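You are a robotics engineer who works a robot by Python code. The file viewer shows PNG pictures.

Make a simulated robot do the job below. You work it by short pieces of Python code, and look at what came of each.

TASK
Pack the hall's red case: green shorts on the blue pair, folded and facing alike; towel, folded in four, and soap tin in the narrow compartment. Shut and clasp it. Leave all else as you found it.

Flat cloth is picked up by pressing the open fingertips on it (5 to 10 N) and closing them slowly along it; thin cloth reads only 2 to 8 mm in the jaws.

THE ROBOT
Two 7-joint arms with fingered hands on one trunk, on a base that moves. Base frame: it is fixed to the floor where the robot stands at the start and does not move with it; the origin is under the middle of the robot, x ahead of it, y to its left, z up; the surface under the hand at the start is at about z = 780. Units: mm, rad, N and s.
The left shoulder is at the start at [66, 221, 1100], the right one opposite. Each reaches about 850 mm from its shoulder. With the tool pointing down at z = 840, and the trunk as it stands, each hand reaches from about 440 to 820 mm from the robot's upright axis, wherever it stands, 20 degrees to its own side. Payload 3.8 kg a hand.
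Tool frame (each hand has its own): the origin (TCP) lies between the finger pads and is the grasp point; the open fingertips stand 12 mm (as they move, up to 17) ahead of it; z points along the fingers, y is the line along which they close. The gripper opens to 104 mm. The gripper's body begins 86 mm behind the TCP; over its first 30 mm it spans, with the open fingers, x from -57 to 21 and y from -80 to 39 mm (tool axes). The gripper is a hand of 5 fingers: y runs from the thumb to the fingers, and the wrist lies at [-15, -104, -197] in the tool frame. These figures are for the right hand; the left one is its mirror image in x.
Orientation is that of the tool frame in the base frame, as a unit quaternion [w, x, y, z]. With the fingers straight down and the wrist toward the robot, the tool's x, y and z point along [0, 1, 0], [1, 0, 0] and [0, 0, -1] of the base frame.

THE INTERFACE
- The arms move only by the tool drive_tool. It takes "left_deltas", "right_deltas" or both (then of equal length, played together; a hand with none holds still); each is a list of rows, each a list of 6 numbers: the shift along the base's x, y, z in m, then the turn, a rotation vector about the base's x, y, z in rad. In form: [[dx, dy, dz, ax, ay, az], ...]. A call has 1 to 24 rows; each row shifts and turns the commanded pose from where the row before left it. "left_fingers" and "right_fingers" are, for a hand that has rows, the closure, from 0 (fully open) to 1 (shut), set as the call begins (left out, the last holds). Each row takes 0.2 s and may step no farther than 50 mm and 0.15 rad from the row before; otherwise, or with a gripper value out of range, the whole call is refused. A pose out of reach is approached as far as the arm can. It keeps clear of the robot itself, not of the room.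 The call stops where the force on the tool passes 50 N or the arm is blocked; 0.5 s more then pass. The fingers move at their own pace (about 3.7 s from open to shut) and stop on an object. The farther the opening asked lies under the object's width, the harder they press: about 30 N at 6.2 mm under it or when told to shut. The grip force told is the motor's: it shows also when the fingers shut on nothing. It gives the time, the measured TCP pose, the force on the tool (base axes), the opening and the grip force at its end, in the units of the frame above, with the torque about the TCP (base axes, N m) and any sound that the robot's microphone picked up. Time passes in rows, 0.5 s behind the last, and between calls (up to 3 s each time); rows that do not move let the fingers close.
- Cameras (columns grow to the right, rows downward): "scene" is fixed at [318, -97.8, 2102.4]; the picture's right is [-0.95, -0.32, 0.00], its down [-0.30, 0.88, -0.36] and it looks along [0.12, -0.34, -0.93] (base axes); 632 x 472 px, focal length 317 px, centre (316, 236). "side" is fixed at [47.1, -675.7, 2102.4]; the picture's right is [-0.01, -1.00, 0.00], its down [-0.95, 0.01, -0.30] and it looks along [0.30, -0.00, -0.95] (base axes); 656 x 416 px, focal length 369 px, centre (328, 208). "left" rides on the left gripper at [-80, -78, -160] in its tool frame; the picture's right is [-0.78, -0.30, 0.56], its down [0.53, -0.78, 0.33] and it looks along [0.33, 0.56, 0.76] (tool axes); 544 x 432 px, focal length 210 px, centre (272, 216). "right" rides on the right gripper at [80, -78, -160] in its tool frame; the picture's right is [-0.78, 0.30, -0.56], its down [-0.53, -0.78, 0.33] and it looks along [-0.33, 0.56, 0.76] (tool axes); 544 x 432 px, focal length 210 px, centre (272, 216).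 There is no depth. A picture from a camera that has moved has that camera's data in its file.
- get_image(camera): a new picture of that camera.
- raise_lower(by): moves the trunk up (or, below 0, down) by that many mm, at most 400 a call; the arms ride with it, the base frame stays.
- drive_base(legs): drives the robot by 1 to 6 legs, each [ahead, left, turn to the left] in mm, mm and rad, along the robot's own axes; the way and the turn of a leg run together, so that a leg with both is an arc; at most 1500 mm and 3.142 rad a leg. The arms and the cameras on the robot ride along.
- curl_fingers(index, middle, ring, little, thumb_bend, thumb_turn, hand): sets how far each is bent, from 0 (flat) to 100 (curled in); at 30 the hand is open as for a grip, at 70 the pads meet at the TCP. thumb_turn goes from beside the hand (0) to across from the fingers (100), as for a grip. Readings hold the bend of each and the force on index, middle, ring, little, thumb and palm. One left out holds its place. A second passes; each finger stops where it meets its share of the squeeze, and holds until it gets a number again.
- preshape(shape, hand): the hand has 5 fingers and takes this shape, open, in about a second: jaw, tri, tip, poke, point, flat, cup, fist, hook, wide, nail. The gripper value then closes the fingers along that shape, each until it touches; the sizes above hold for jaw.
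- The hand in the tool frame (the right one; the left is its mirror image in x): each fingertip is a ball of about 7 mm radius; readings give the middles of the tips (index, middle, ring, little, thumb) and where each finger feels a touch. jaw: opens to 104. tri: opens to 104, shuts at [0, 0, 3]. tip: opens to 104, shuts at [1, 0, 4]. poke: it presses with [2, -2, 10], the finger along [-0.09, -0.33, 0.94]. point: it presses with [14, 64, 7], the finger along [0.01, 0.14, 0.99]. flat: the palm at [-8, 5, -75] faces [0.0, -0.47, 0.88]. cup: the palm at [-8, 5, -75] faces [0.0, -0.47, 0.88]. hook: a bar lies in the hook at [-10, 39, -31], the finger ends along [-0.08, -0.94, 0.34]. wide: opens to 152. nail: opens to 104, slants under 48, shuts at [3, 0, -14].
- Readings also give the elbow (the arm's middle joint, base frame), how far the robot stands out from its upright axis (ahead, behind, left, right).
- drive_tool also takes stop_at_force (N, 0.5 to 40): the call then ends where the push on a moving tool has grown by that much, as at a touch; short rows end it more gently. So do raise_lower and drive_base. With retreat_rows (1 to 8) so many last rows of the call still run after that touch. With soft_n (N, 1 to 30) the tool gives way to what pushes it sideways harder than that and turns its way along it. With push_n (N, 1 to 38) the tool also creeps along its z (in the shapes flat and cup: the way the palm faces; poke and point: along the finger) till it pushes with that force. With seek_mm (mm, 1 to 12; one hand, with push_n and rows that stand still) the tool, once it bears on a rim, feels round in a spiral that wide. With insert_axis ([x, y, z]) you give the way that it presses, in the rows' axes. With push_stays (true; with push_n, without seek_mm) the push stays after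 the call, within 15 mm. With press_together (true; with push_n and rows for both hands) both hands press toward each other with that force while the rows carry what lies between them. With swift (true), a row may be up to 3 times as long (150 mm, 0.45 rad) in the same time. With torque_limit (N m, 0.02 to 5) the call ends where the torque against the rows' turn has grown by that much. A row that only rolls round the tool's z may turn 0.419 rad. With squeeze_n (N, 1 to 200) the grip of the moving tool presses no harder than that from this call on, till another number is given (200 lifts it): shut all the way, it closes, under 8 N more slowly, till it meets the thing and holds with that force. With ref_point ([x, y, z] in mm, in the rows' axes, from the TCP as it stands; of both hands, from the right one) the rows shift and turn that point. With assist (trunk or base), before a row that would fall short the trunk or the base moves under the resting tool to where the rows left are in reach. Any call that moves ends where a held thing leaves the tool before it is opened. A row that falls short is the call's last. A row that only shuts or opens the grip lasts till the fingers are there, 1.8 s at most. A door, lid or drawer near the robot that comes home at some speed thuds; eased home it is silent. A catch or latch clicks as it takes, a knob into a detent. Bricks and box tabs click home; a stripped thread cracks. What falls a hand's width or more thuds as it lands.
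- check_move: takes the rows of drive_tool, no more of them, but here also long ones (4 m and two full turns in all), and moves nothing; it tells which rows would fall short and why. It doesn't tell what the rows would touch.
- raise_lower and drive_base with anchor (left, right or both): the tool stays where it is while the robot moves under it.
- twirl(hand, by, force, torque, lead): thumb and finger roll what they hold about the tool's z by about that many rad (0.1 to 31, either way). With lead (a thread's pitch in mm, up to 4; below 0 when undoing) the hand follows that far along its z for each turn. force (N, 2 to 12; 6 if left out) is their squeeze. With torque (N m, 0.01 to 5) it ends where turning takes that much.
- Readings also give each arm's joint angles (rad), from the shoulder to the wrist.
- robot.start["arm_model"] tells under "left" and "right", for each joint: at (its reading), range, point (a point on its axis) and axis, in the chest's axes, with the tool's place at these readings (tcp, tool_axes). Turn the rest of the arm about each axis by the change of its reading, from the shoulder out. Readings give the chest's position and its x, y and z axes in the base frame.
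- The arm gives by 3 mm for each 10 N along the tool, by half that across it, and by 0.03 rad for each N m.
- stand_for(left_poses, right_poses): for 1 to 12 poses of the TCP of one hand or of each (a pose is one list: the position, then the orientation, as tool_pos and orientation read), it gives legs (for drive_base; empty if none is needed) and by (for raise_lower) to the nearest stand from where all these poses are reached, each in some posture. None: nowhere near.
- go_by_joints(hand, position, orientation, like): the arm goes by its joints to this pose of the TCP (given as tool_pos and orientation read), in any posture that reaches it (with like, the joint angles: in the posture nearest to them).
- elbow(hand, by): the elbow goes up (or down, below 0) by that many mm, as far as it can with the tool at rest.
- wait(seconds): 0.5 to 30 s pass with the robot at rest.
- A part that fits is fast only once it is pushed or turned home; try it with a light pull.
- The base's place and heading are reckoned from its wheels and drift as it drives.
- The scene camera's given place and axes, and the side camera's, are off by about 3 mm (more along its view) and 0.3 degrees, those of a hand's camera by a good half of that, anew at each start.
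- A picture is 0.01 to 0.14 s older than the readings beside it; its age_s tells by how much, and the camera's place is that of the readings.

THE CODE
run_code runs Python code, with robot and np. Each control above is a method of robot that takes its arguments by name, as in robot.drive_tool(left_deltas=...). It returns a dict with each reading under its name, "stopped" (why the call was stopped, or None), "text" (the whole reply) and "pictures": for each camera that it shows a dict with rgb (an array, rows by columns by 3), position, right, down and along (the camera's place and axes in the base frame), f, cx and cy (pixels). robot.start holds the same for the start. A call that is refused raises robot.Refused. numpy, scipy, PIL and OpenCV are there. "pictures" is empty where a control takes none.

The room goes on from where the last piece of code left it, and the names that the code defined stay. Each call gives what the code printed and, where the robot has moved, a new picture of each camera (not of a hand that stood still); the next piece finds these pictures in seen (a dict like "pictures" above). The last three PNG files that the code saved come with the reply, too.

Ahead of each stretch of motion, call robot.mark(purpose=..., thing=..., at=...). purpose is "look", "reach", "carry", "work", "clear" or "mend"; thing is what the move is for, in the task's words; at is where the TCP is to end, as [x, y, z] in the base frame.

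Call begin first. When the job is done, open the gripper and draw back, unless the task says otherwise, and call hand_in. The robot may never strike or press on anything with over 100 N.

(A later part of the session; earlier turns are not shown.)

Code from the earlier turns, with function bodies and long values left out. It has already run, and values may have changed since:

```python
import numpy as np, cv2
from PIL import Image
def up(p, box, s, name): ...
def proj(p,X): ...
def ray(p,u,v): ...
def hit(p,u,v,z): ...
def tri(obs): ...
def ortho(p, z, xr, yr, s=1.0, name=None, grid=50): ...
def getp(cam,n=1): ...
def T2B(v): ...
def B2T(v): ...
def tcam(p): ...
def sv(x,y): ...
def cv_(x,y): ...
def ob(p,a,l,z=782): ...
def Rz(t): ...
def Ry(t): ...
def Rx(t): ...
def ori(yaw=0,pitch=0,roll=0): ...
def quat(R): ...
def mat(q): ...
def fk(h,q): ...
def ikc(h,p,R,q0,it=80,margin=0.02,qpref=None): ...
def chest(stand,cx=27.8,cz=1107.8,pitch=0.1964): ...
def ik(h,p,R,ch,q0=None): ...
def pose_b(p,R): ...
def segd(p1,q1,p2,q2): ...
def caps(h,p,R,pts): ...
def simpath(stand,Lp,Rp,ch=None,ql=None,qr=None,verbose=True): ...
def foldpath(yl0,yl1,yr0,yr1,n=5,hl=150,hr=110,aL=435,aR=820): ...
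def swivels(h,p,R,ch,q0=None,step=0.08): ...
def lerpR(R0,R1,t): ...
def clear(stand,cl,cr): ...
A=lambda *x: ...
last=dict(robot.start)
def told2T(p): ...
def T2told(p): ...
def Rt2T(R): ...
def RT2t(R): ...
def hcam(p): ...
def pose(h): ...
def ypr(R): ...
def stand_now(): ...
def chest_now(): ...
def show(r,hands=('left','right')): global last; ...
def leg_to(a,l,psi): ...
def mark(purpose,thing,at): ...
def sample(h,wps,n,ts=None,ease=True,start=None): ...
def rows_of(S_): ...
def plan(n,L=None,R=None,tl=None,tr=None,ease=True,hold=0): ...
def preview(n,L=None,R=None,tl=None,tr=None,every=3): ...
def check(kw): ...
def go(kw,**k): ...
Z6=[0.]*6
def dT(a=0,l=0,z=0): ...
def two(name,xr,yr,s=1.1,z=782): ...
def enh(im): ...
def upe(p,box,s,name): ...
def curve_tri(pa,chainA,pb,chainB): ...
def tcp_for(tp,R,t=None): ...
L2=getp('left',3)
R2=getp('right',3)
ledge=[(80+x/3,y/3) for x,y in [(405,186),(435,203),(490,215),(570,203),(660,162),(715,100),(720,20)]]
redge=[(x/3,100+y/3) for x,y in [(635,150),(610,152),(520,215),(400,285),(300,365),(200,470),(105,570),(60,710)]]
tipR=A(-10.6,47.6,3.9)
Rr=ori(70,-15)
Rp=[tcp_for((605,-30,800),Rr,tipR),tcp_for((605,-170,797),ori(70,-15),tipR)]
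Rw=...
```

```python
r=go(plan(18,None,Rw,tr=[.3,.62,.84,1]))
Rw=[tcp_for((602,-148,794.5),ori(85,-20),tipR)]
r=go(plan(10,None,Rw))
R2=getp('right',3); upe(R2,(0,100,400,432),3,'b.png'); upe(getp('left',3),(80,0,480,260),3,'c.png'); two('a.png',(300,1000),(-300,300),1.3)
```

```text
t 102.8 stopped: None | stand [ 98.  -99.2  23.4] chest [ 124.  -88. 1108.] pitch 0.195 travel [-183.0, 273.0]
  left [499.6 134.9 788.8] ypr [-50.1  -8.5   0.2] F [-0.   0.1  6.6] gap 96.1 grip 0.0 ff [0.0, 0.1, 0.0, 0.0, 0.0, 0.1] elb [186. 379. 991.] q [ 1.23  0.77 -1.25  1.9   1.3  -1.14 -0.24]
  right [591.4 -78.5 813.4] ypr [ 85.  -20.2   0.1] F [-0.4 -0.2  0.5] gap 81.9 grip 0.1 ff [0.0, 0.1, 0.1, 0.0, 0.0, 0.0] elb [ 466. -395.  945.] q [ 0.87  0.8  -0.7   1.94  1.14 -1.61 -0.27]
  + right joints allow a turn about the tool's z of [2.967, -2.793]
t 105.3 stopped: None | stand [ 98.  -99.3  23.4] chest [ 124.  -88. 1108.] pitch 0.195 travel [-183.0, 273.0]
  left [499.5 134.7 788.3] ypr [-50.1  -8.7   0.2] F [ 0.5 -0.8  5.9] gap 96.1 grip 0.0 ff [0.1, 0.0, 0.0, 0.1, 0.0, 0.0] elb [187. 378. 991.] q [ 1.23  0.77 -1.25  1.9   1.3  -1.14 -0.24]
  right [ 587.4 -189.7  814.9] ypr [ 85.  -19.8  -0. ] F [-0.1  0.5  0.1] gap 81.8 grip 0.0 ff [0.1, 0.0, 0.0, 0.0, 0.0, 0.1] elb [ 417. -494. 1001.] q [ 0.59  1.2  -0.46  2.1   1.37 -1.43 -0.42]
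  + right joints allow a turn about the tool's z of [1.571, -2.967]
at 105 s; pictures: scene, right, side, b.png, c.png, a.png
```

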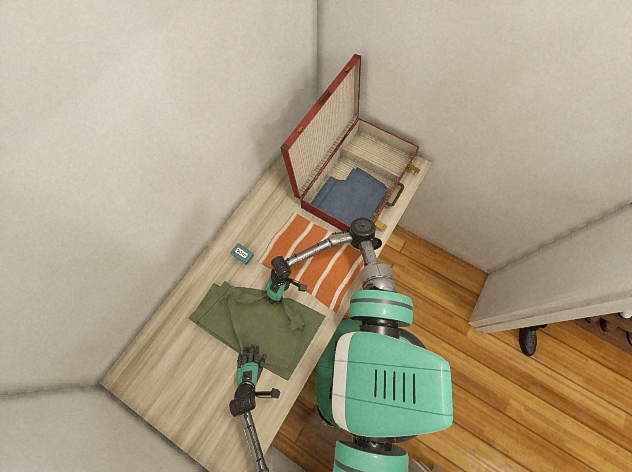

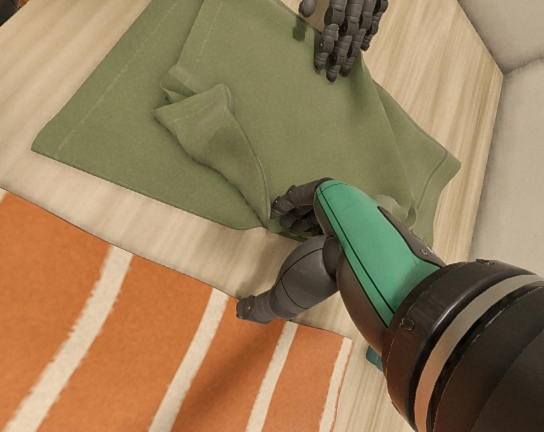

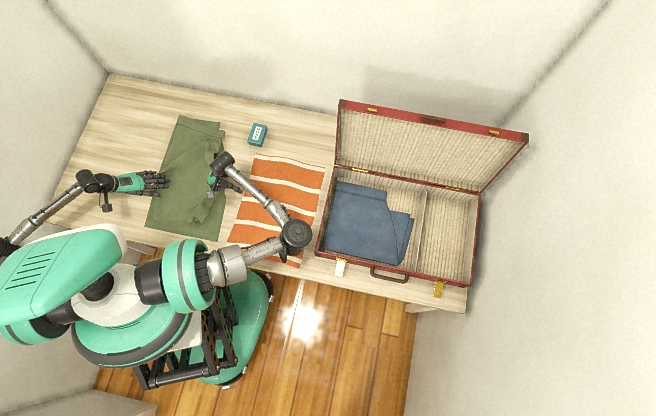

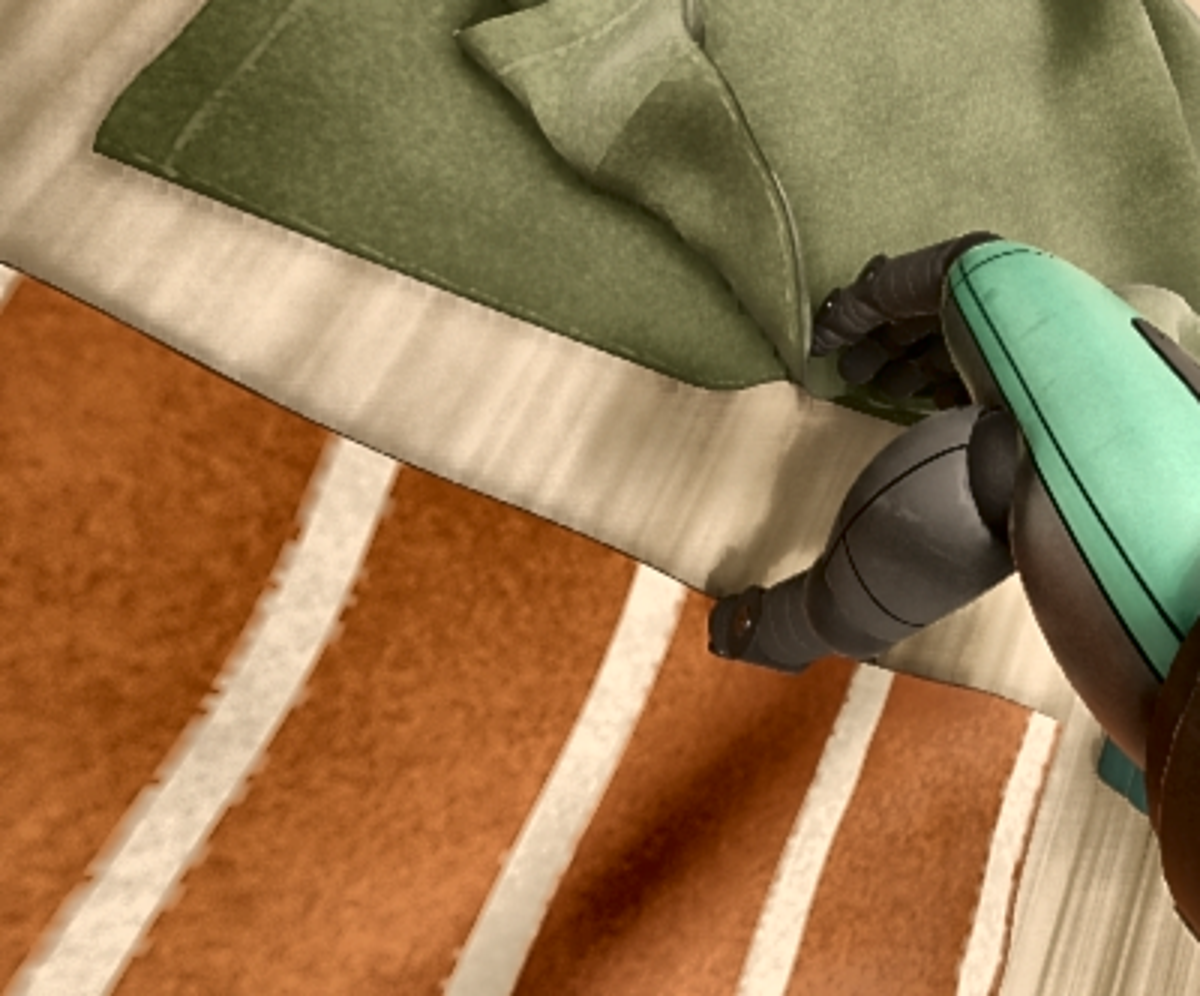

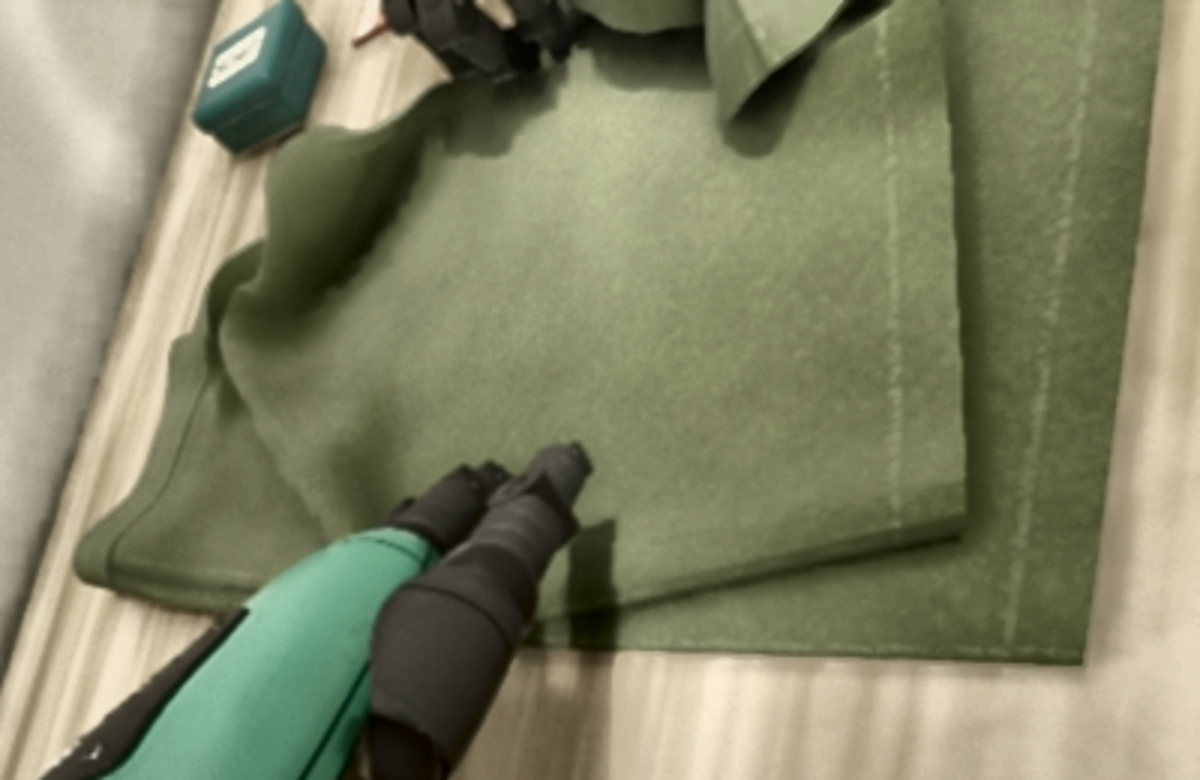

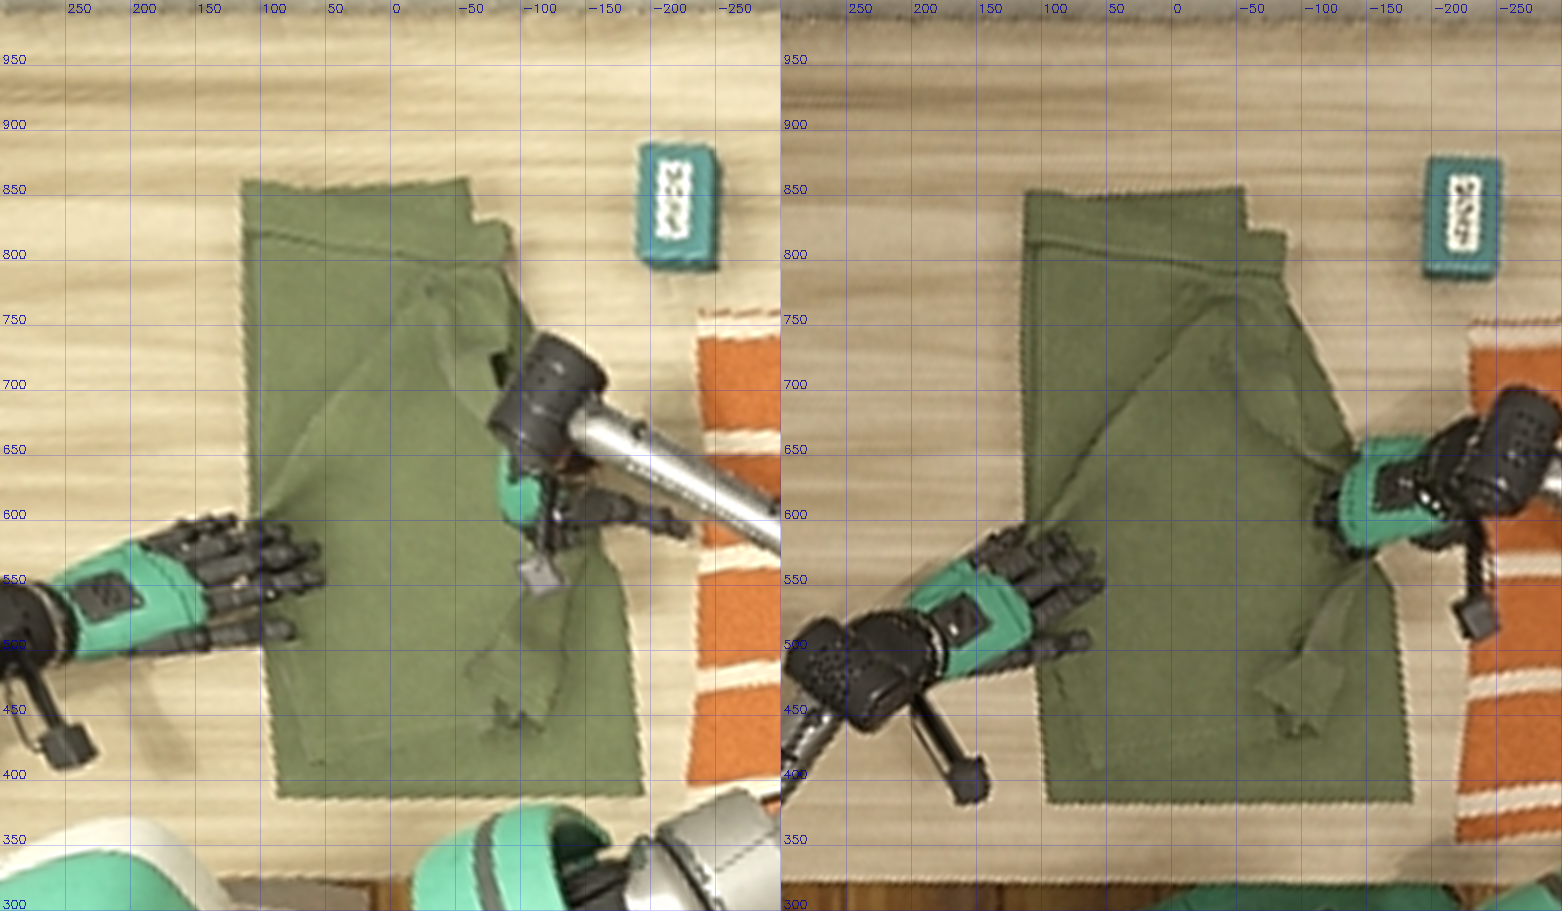

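```python
Rw=[tcp_for((545,-145,794.5),ori(72,-20),tipR),tcp_for((480,-155,794.5),ori(62,-20),tipR),tcp_for((418,-172,794.5),ori(60,-20),tipR)]
preview(14,None,Rw,every=5); kw=plan(14,None,Rw); c=check(kw)
```

```text
[500. 135. 788.] [ 523. -183.  814.] err 0 0 elb [186. 378. 991.] [ 398. -519. 1036.] {'arms': (197, 'fing', 'fing'), 'wallL': (33, 'elbow'), 'wallR': (517, 'elbow'), 'table': (134, 'wrist'), 'torso': (190, 'cam')} 
     [ 1.23  0.77 -1.25  1.9   1.3  -1.15 -0.24] [ 0.42  1.36 -0.41  2.35  1.3  -1.3  -0.01]
[500. 135. 788.] [ 435. -191.  814.] err 0 59 elb [186. 378. 991.] [ 386. -527. 1036.] {'arms': (218, 'fing', 'fing'), 'wallL': (33, 'elbow'), 'wallR': (509, 'elbow'), 'table': (134, 'wrist'), 'torso': (105, 'cam')} 
     [ 1.23  0.77 -1.25  1.9   1.3  -1.15 -0.24] [ 0.2   1.37 -0.27  2.49  1.23 -1.32  0.28]
[500. 135. 788.] [ 387. -204.  814.] err 0 113 elb [186. 378. 991.] [ 377. -528. 1026.] {'arms': (245, 'fing', 'fing'), 'wallL': (33, 'elbow'), 'wallR': (508, 'elbow'), 'table': (134, 'wrist'), 'torso': (64, 'cam')} 
     [ 1.23  0.77 -1.25  1.9   1.3  -1.15 -0.24] [ 0.08  1.34 -0.2   2.49  1.24 -1.34  0.28]
check: right hand would fall short: row 8, 9, 10, 11, 12, 13, 14 (row 8: joint 4 at its end (1 is at the shoulder); short by 11.0 mm and 0.017 rad; the last pose is in reach with the trunk moved by 150.0 mm; with assist the robot looks for a place from which the rows are in reach)
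right fingertips at the last pose, as now bent (base frame): [[353.0, -244.0, 794.0], [365.0, -256.0, 794.0], [379.0, -265.0, 797.0], [392.0, -274.0, 812.0], [297.0, -314.0, 828.0]]
at 105 s; pictures: scene, side
```

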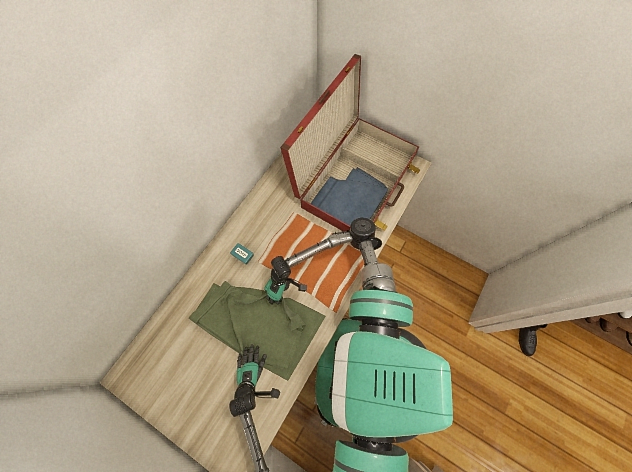

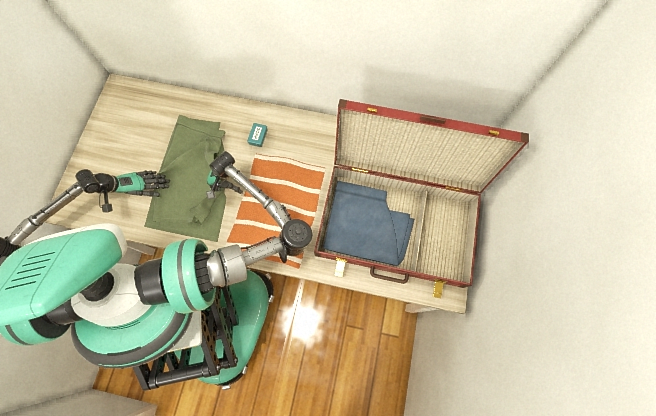

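```python
st=(0,-112,15)
simpath(st,[pose('left')]*4,[pose('right')]+Rw,chest(st),np.array(last['left_joint angles']),np.array(last['right_joint angles']))
```

```text
[500. 135. 788.] [ 587. -190.  815.] err 0 0 elb [167. 343. 998.] [ 351. -424.  958.] {'arms': (208, 'fing', 'fing'), 'wallL': (68, 'elbow'), 'wallR': (612, 'elbow'), 'table': (106, 'elbow'), 'torso': (258, 'elbow')} 
     [ 1.27  0.74 -1.2   1.61  1.38 -1.14 -0.38] [ 1.03  0.69 -0.68  1.53  1.18 -1.63 -0.69]
[500. 135. 788.] [ 522. -183.  814.] err 0 0 elb [167. 343. 998.] [ 321. -458.  946.] {'arms': (197, 'fing', 'fing'), 'wallL': (68, 'elbow'), 'wallR': (578, 'elbow'), 'table': (94, 'elbow'), 'torso': (260, 'elbow')} 
     [ 1.27  0.74 -1.2   1.6   1.39 -1.14 -0.38] [ 0.87  0.8  -0.64  1.86  1.13 -1.61 -0.29]
[500. 135. 788.] [ 450. -188.  814.] err 0 0 elb [167. 343. 998.] [ 288. -496.  947.] {'arms': (212, 'fing', 'fing'), 'wallL': (68, 'elbow'), 'wallR': (540, 'elbow'), 'table': (95, 'elbow'), 'torso': (214, 'cam')} 
     [ 1.27  0.74 -1.2   1.6   1.39 -1.14 -0.38] [ 0.7   0.93 -0.58  2.17  1.09 -1.59  0.04]
[500. 135. 788.] [ 387. -204.  814.] err 0 0 elb [167. 343. 998.] [ 256. -534.  969.] {'arms': (245, 'fing', 'fing'), 'wallL': (68, 'elbow'), 'wallR': (502, 'elbow'), 'table': (117, 'elbow'), 'torso': (155, 'cam')} 
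     [ 1.27  0.74 -1.2   1.6   1.39 -1.14 -0.38] [ 0.52  1.09 -0.5   2.41  1.1  -1.52  0.19]
at 105 s; pictures: none, as the robot has not moved
```

```python
mark('mend','green shorts',Rw[-1][0])
r=show(robot.drive_base(legs=[leg_to(*st)],anchor='both'))
kw=plan(14,None,Rw); c=check(kw)
if 'every row' in c['text']:
    r=go(kw)
R2=getp('right',3); upe(R2,(0,60,440,432),2,'b.png'); two('a.png',(300,1000),(-300,300),1.3)
```

```text
t 108.4 stopped: None | stand [   4.9 -109.2   14.5] chest [  29. -104. 1108.] pitch 0.195 travel [-183.0, 273.0]
  left [502.5 133.4 788.2] ypr [-50.2  -8.5   0.3] F [ 1.1 -1.6  5.7] gap 96.1 grip 0.0 ff [0.0, 0.1, 0.0, 0.0, 0.0, 0.0] elb [170. 344. 996.] q [ 1.25  0.74 -1.18  1.61  1.37 -1.14 -0.37]
  right [ 589.3 -191.2  814.9] ypr [ 84.7 -19.9  -0. ] F [-0.1 -0.1  0.3] gap 81.8 grip 0.0 ff [0.0, 0.0, 0.0, 0.0, 0.0, 0.0] elb [ 353. -426.  961.] q [ 1.04  0.7  -0.7   1.53  1.19 -1.62 -0.68]
check: every row is in reach
right fingertips at the last pose, as now bent (base frame): [[353.0, -244.0, 794.0], [365.0, -256.0, 795.0], [378.0, -265.0, 798.0], [391.0, -273.0, 812.0], [296.0, -314.0, 828.0]]
t 111.7 stopped: None | stand [   4.8 -109.1   14.7] chest [  30. -104. 1108.] pitch 0.196 travel [-183.0, 273.0]
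  left [502.7 133.  788.8] ypr [-50.5  -8.1   0.3] F [-1.5 -1.6  2.5] gap 96.1 grip 0.1 ff [0.1, 0.0, 0.0, 0.1, 0.0, 0.1] elb [169. 344. 996.] q [ 1.25  0.74 -1.18  1.62  1.38 -1.14 -0.38]
  right [ 387.5 -203.4  815. ] ypr [ 59.9 -19.8  -0.1] F [3.2 2.9 0.8] gap 81.8 grip 0.1 ff [0.0, 0.0, 0.0, 0.0, 0.0, 0.0] elb [ 257. -535.  971.] q [ 0.52  1.1  -0.52  2.42  1.1  -1.51  0.2 ]
  + right joints allow a turn about the tool's z of [0.524, -3.491]
at 112 s; pictures: scene, right, side, b.png, a.png
```

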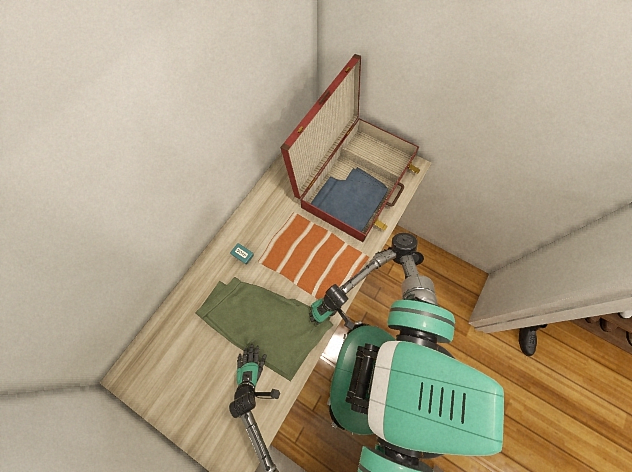

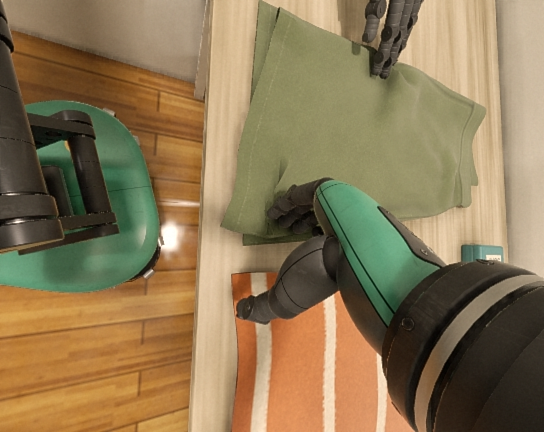

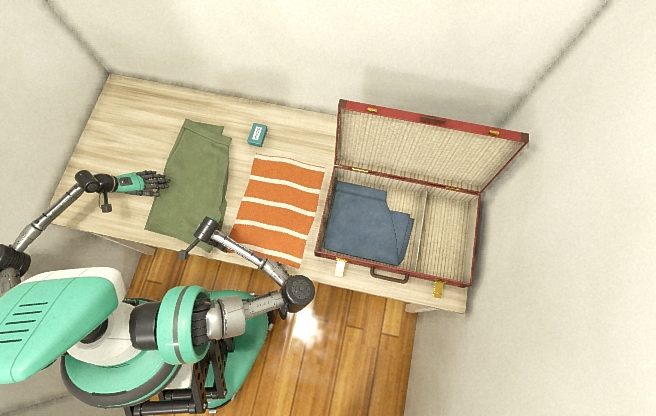

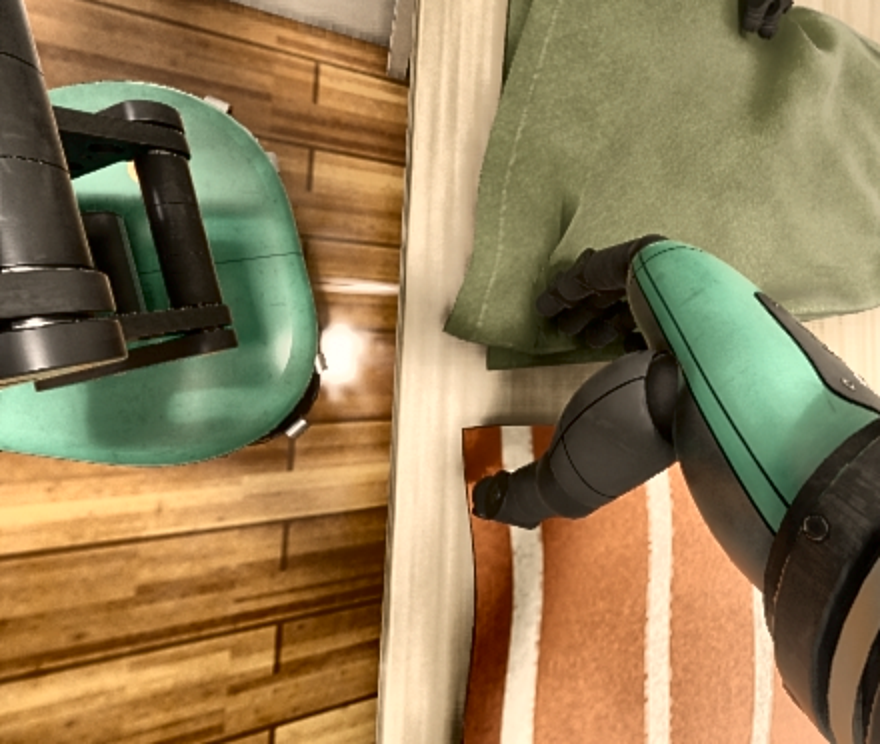

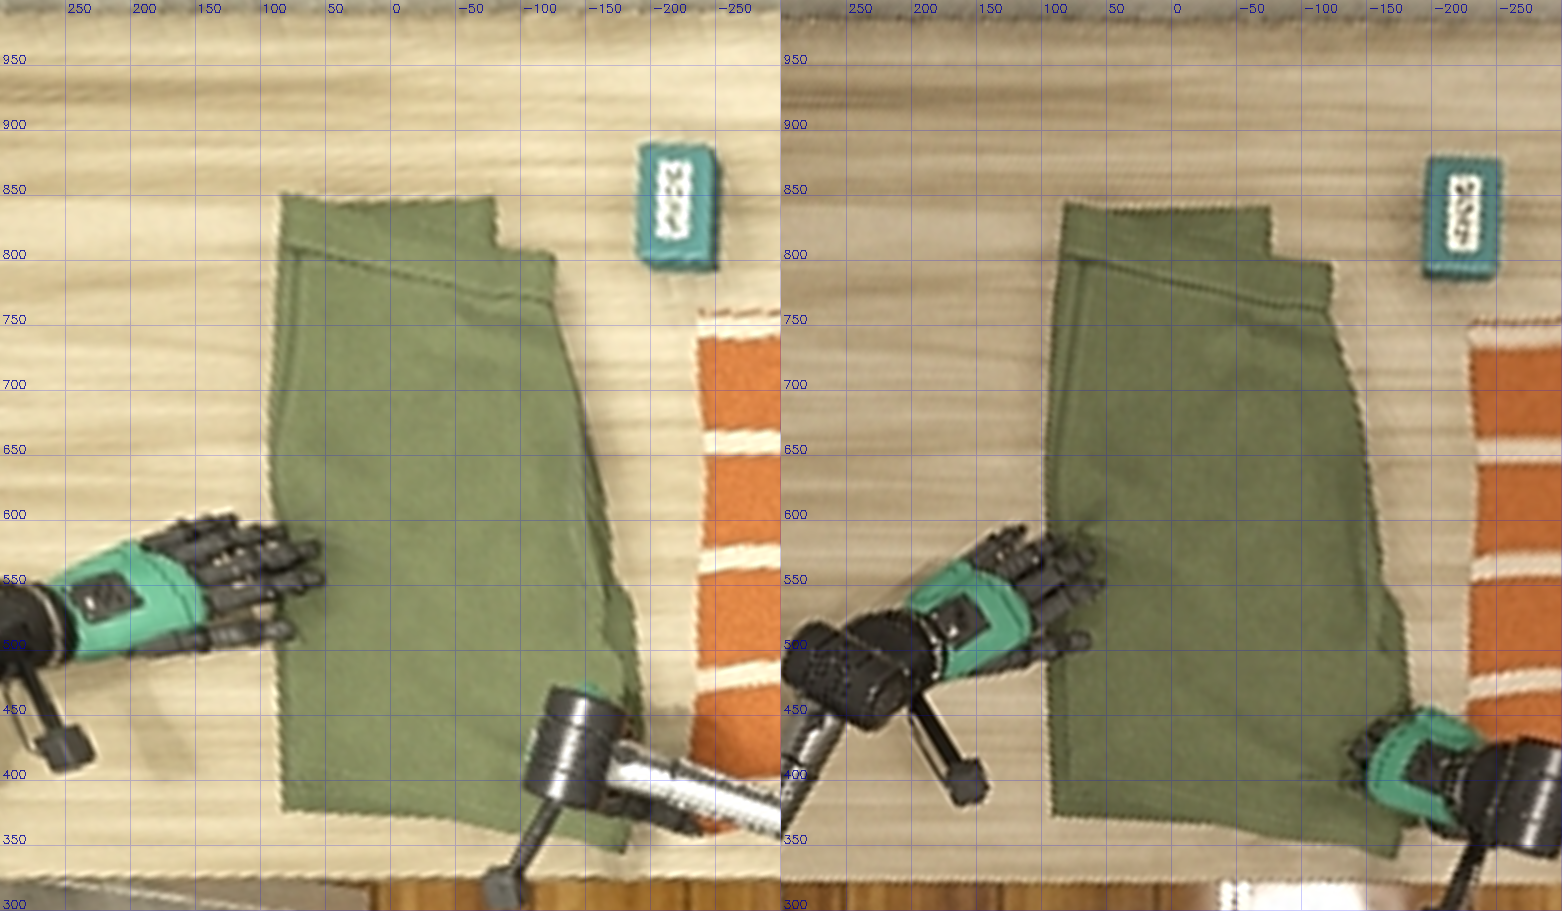

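```python
Lw=[(A(505,133,835),ori(-46,-7)),(A(570,75,880),ori(-22,0,-2))]
Rw=[(A(395,-200,860),ori(55,-17)),(A(545,-135,880),ori(12,0,2))]
preview(12,Lw,Rw,tl=[.3,1],tr=[.25,1],every=6)
mark('reach','green shorts',[580,62,797])
r=go(plan(12,Lw,Rw,tl=[.3,1],tr=[.25,1]),right_fingers=0.1)
r=show(robot.preshape(shape='jaw',hand='left'),('left',))
two('a.png',(300,900),(-300,200),1.4)
a=ortho(hcam(getp('left',2)),790,(300,900),(-300,200),1.4,None,50); b=ortho(hcam(getp('right',2)),790,(300,900),(-300,200),1.4,None,50)
Image.fromarray(np.hstack([a,b])).save('b.png')
```

```text
[513. 127. 854.] [ 421. -189.  871.] err 0 0 elb [ 173.  350. 1015.] [ 273. -526.  973.] {'arms': (236, 'fing', 'fing'), 'wallL': (61, 'elbow'), 'wallR': (510, 'elbow'), 'table': (121, 'elbow'), 'torso': (173, 'cam')} 
     [ 1.33  0.76 -1.13  1.69  1.36 -1.19 -0.14] [ 0.63  1.06 -0.43  2.42  1.1  -1.57  0.44]
[570.  75. 880.] [ 545. -135.  880.] err 0 0 elb [ 213.  316. 1018.] [ 322. -448.  936.] {'arms': (71, 'cam', 'cam'), 'wallL': (95, 'elbow'), 'wallR': (588, 'elbow'), 'table': (84, 'elbow'), 'torso': (252, 'wrist')} 
     [ 1.39  0.59 -1.16  1.62  1.1  -1.15  0.33] [ 0.85  0.75 -0.63  2.15  0.59 -1.64  0.88]
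t 115.1 stopped: None | stand [   4.8 -109.2   14.7] chest [  30. -104. 1108.] pitch 0.196 travel [-183.0, 273.0]
  left [570.6  75.3 879.1] ypr [-21.4  -0.5  -2.4] F [-0.2 -0.  -0.2] gap 96.1 grip 0.1 ff [0.1, 0.0, 0.1, 0.0, 0.0, 0.0] elb [ 215.  314. 1017.] q [ 1.39  0.58 -1.15  1.61  1.1  -1.16  0.33]
  right [ 544.5 -135.7  879.4] ypr [12.3 -0.4  2.2] F [-0.  -0.3  0.1] gap 94.9 grip 0.2 ff [0.0, 0.0, 0.1, 0.0, 0.0, 0.0] elb [ 321. -449.  935.] q [ 0.84  0.75 -0.62  2.14  0.6  -1.64  0.87]
  + left joints allow a turn about the tool's z of [1.571, -2.443]
  + right joints allow a turn about the tool's z of [1.92, -3.84]
t 116.0 stopped: None | stand [   4.8 -109.2   14.7] chest [  30. -104. 1108.] pitch 0.196 travel [-183.0, 273.0]
  left [570.5  75.4 878.8] ypr [-21.5  -0.6  -2.4] F [-0.2 -0.  -0.2] gap 97.6 grip 0.1 ff [0.0, 0.1, 0.0, 0.0, 0.0, 0.1] elb [ 215.  314. 1017.] q [ 1.39  0.58 -1.15  1.61  1.1  -1.16  0.33]
at 116 s; pictures: scene, right, left, side, a.png, b.png
```

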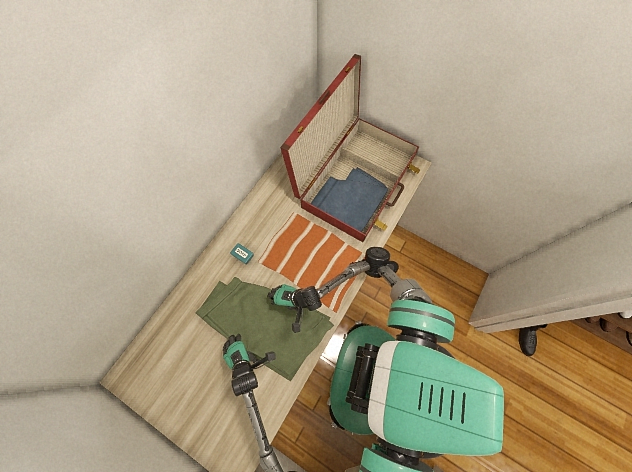

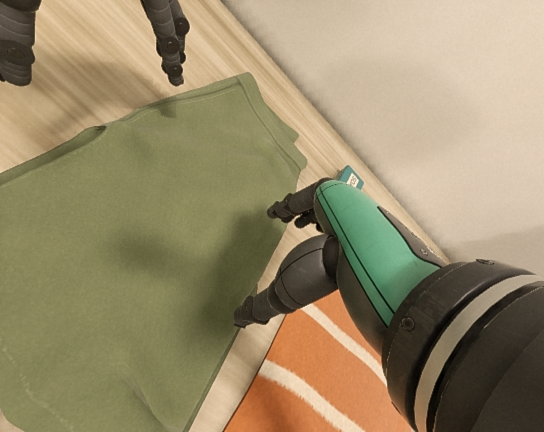

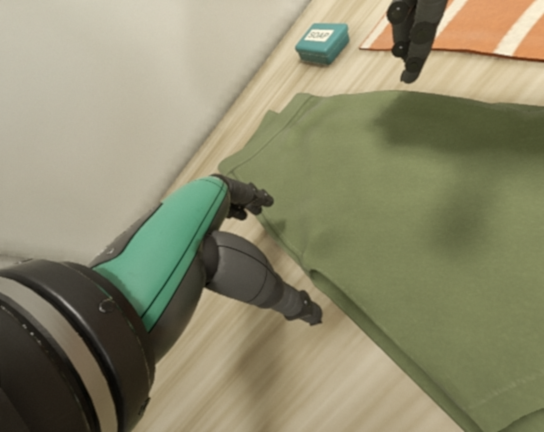

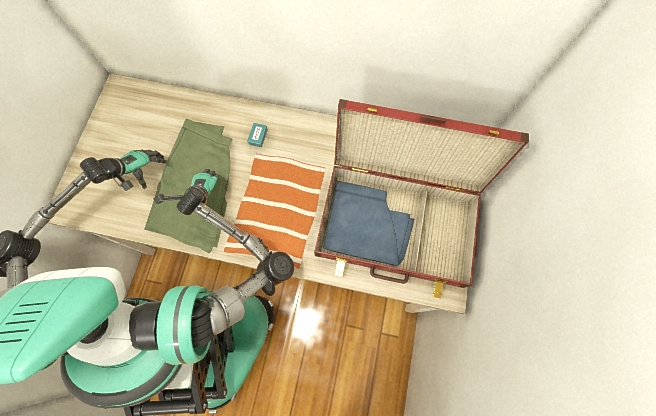

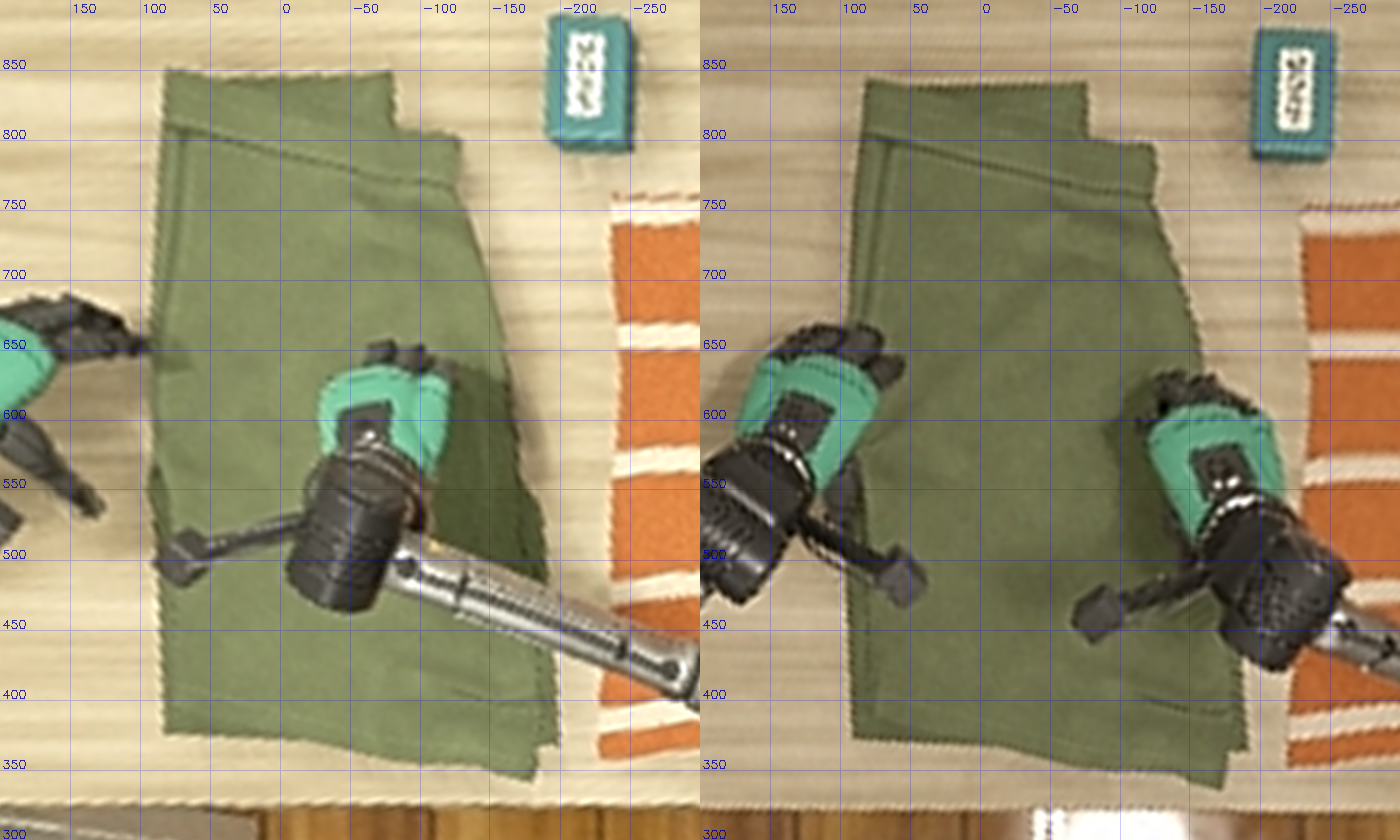

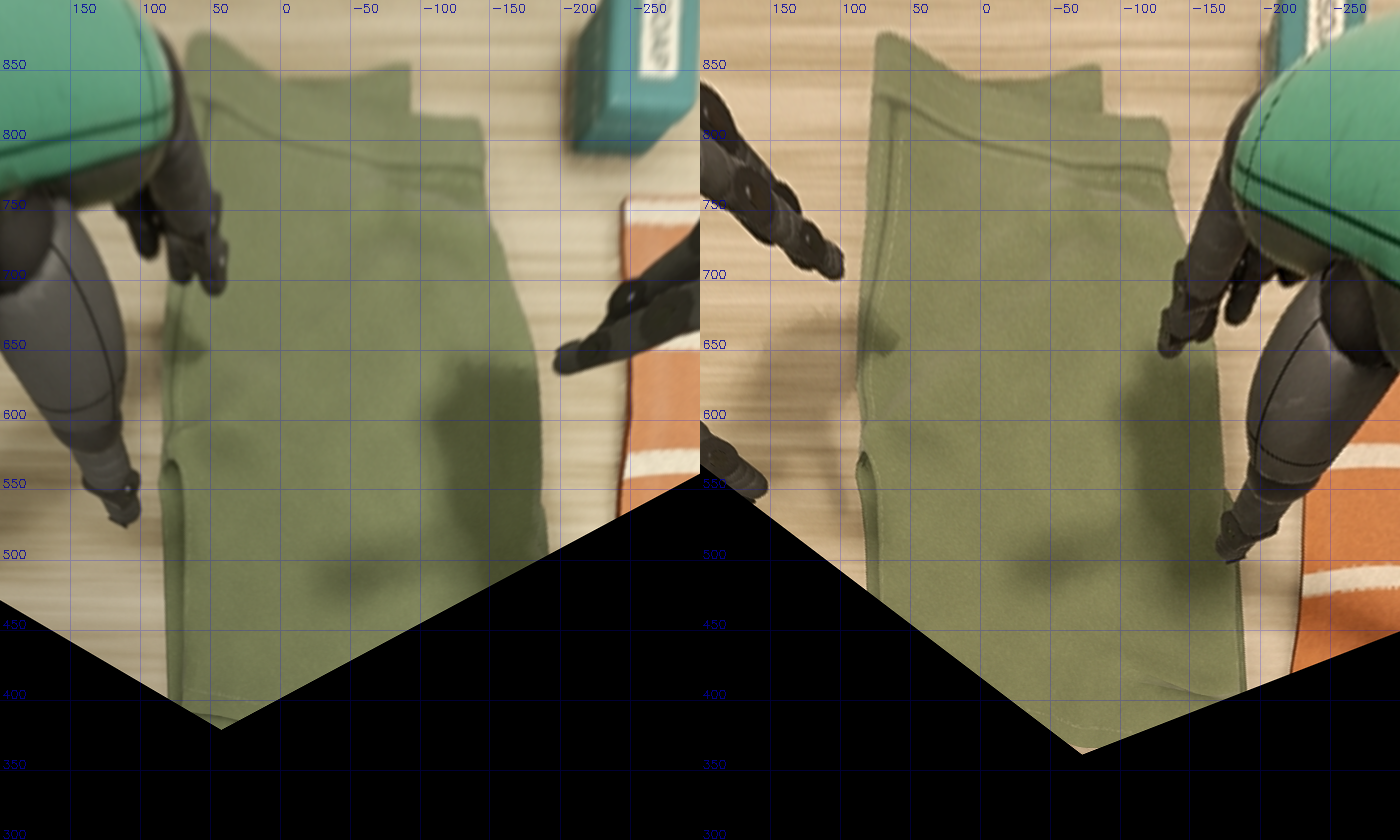

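```python
Lw=[(A(582,46,812),ori(-17,0,-2))]
Rw=[(A(558,-138,812),ori(10,0,2))]
preview(6,Lw,Rw,every=6)
r=go(plan(6,Lw,Rw),left_fingers=0.0,right_fingers=0.0)
r=go(dict(left_deltas=[dT(0,0,-5)]*2+[Z6]*6,right_deltas=[dT(0,0,-5)]*2+[Z6]*6),push_n=9)
print(last['left_fingertips'],last['right_fingertips'])
```

```text
[582.  46. 812.] [ 558. -138.  812.] err 0 0 elb [223. 291. 990.] [ 302. -453.  918.] {'arms': (34, 'cam', 'cam'), 'wallL': (120, 'elbow'), 'wallR': (583, 'elbow'), 'table': (66, 'elbow'), 'torso': (243, 'elbow')} 
     [ 1.31  0.49 -1.23  1.54  0.92 -1.06  0.48] [ 0.73  0.75 -0.68  2.06  0.47 -1.48  0.91]
t 117.8 stopped: None | stand [   4.8 -109.2   14.7] chest [  30. -104. 1108.] pitch 0.196 travel [-183.0, 273.0]
  left [582.   45.8 812.7] ypr [-17.2  -0.1  -1.7] F [-0.4 -0.2 -0.1] gap 97.1 grip 0.1 ff [0.0, 0.0, 0.0, 0.0, 0.0, 0.0] elb [222. 290. 988.] q [ 1.3   0.48 -1.22  1.54  0.91 -1.08  0.47]
  right [ 558.4 -138.5  811.8] ypr [9.9 0.3 2. ] F [-0.2 -0.1  0.1] gap 97.9 grip 0.0 ff [0.0, 0.1, 0.1, 0.0, 0.1, 0.1] elb [ 300. -454.  917.] q [ 0.73  0.75 -0.67  2.06  0.46 -1.48  0.91]
  + left joints allow a turn about the tool's z of [1.396, -2.094]
  + right joints allow a turn about the tool's z of [1.92, -3.84]
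t 120.0 stopped: None | stand [   4.8 -109.2   14.7] chest [  28. -104. 1108.] pitch 0.194 travel [-183.0, 273.0]
  left [582.   45.1 797. ] ypr [-17.2   1.2  -1.5] F [-2.   1.   8.6] gap 96.2 grip 0.2 ff [0.0, 0.0, 0.0, 0.0, 0.0, 0.1] elb [218. 289. 979.] q [ 1.27  0.48 -1.23  1.54  0.87 -1.03  0.48]
  right [ 558.  -137.6  794.7] ypr [9.9 1.4 2. ] F [-0.2 -0.9  8.6] gap 98.9 grip 0.1 ff [0.0, 0.1, 0.0, 0.0, 0.0, 0.0] elb [ 295. -455.  912.] q [ 0.69  0.75 -0.69  2.05  0.41 -1.42  0.92]
  + left_mean force [-0.99, 1.19, 8.11]
  + right_mean force [-0.83, -0.75, 7.83]
  + left joints allow a turn about the tool's z of [1.396, -2.094]
  + right joints allow a turn about the tool's z of [0.873, -3.84]
[[-5.8, 59.3, 3.1], [10.7, 59.6, 3.6], [28.9, 60.3, 0.1], [42.4, 57.8, -19.6], [0.3, -58.6, 0.7]] [[5.3, 59.6, 3.4], [-10.6, 59.4, 4.3], [-26.9, 58.4, 0.4], [-42.9, 56.4, -19.0], [-0.5, -59.0, 2.6]]
at 120 s; pictures: scene, right, left, side
```

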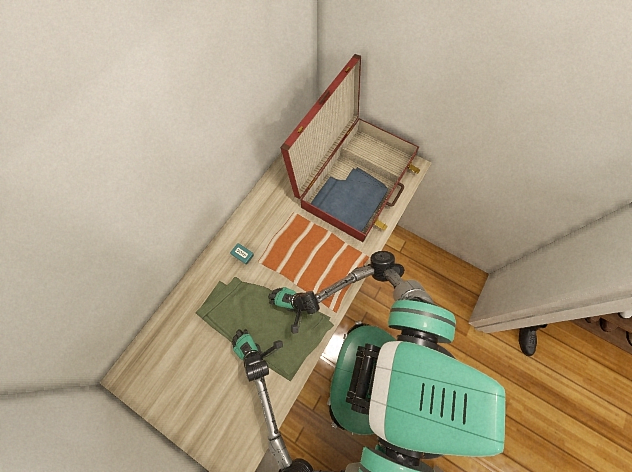

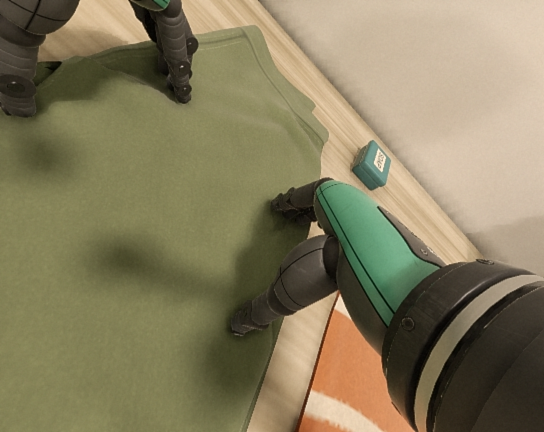

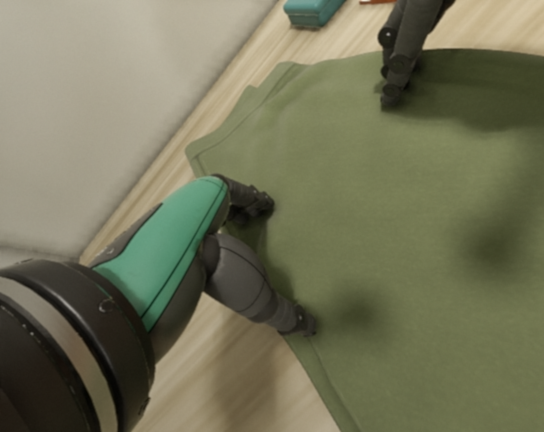

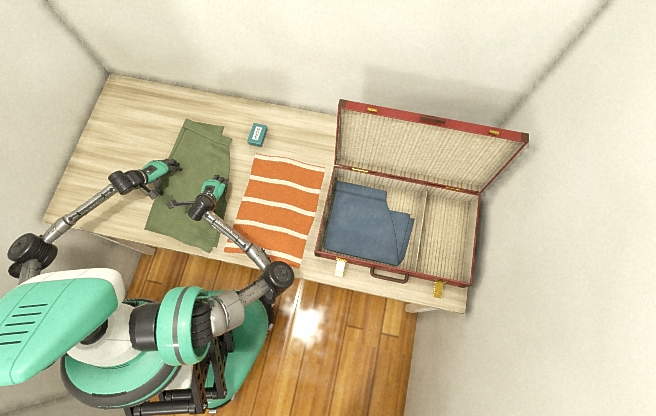

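```python
r=go(dict(left_deltas=[Z6]*4,right_deltas=[Z6]*4),push_n=9,left_fingers=1,right_fingers=1,squeeze_n=18)
print(last['left_fingertips'],last['right_fingertips'])
two('a.png',(300,900),(-300,200),1.4)
```

```text
t 128.3 stopped: None | stand [   4.9 -109.2   14.7] chest [  28. -104. 1108.] pitch 0.194 travel [-183.0, 273.0]
  left [582.   43.8 797.6] ypr [-17.2   0.8  -1.8] F [ 0.7 -2.4 10.1] gap 15.6 grip 18.4 ff [0.1, 0.0, 0.1, 0.0, 0.0, 0.0] elb [220. 287. 980.] q [ 1.27  0.48 -1.22  1.53  0.87 -1.03  0.47]
  right [ 559.4 -136.8  797.6] ypr [9.8 0.8 2.2] F [ 2.4 -0.2 11.4] gap 8.2 grip 18.1 ff [0.1, 0.0, 0.0, 0.0, 0.0, 0.1] elb [ 297. -452.  912.] q [ 0.7   0.74 -0.68  2.04  0.42 -1.44  0.91]
  + left_mean force [-0.54, -3.09, 8.11]
  + right_mean force [1.98, 1.5, 10.35]
  + left joints allow a turn about the tool's z of [1.396, -2.094]
  + right joints allow a turn about the tool's z of [0.873, -3.84]
[[-7.0, 10.3, 3.8], [11.2, 11.8, 3.3], [27.8, 8.6, 0.2], [43.5, 55.2, -19.0], [-1.4, -10.9, 0.7]] [[7.4, 4.4, 4.7], [-11.0, 5.3, 1.3], [-27.5, 3.0, 1.2], [-43.0, 37.1, -11.4], [1.5, -17.4, 1.4]]
at 128 s; pictures: scene, right, left, side, a.png
```

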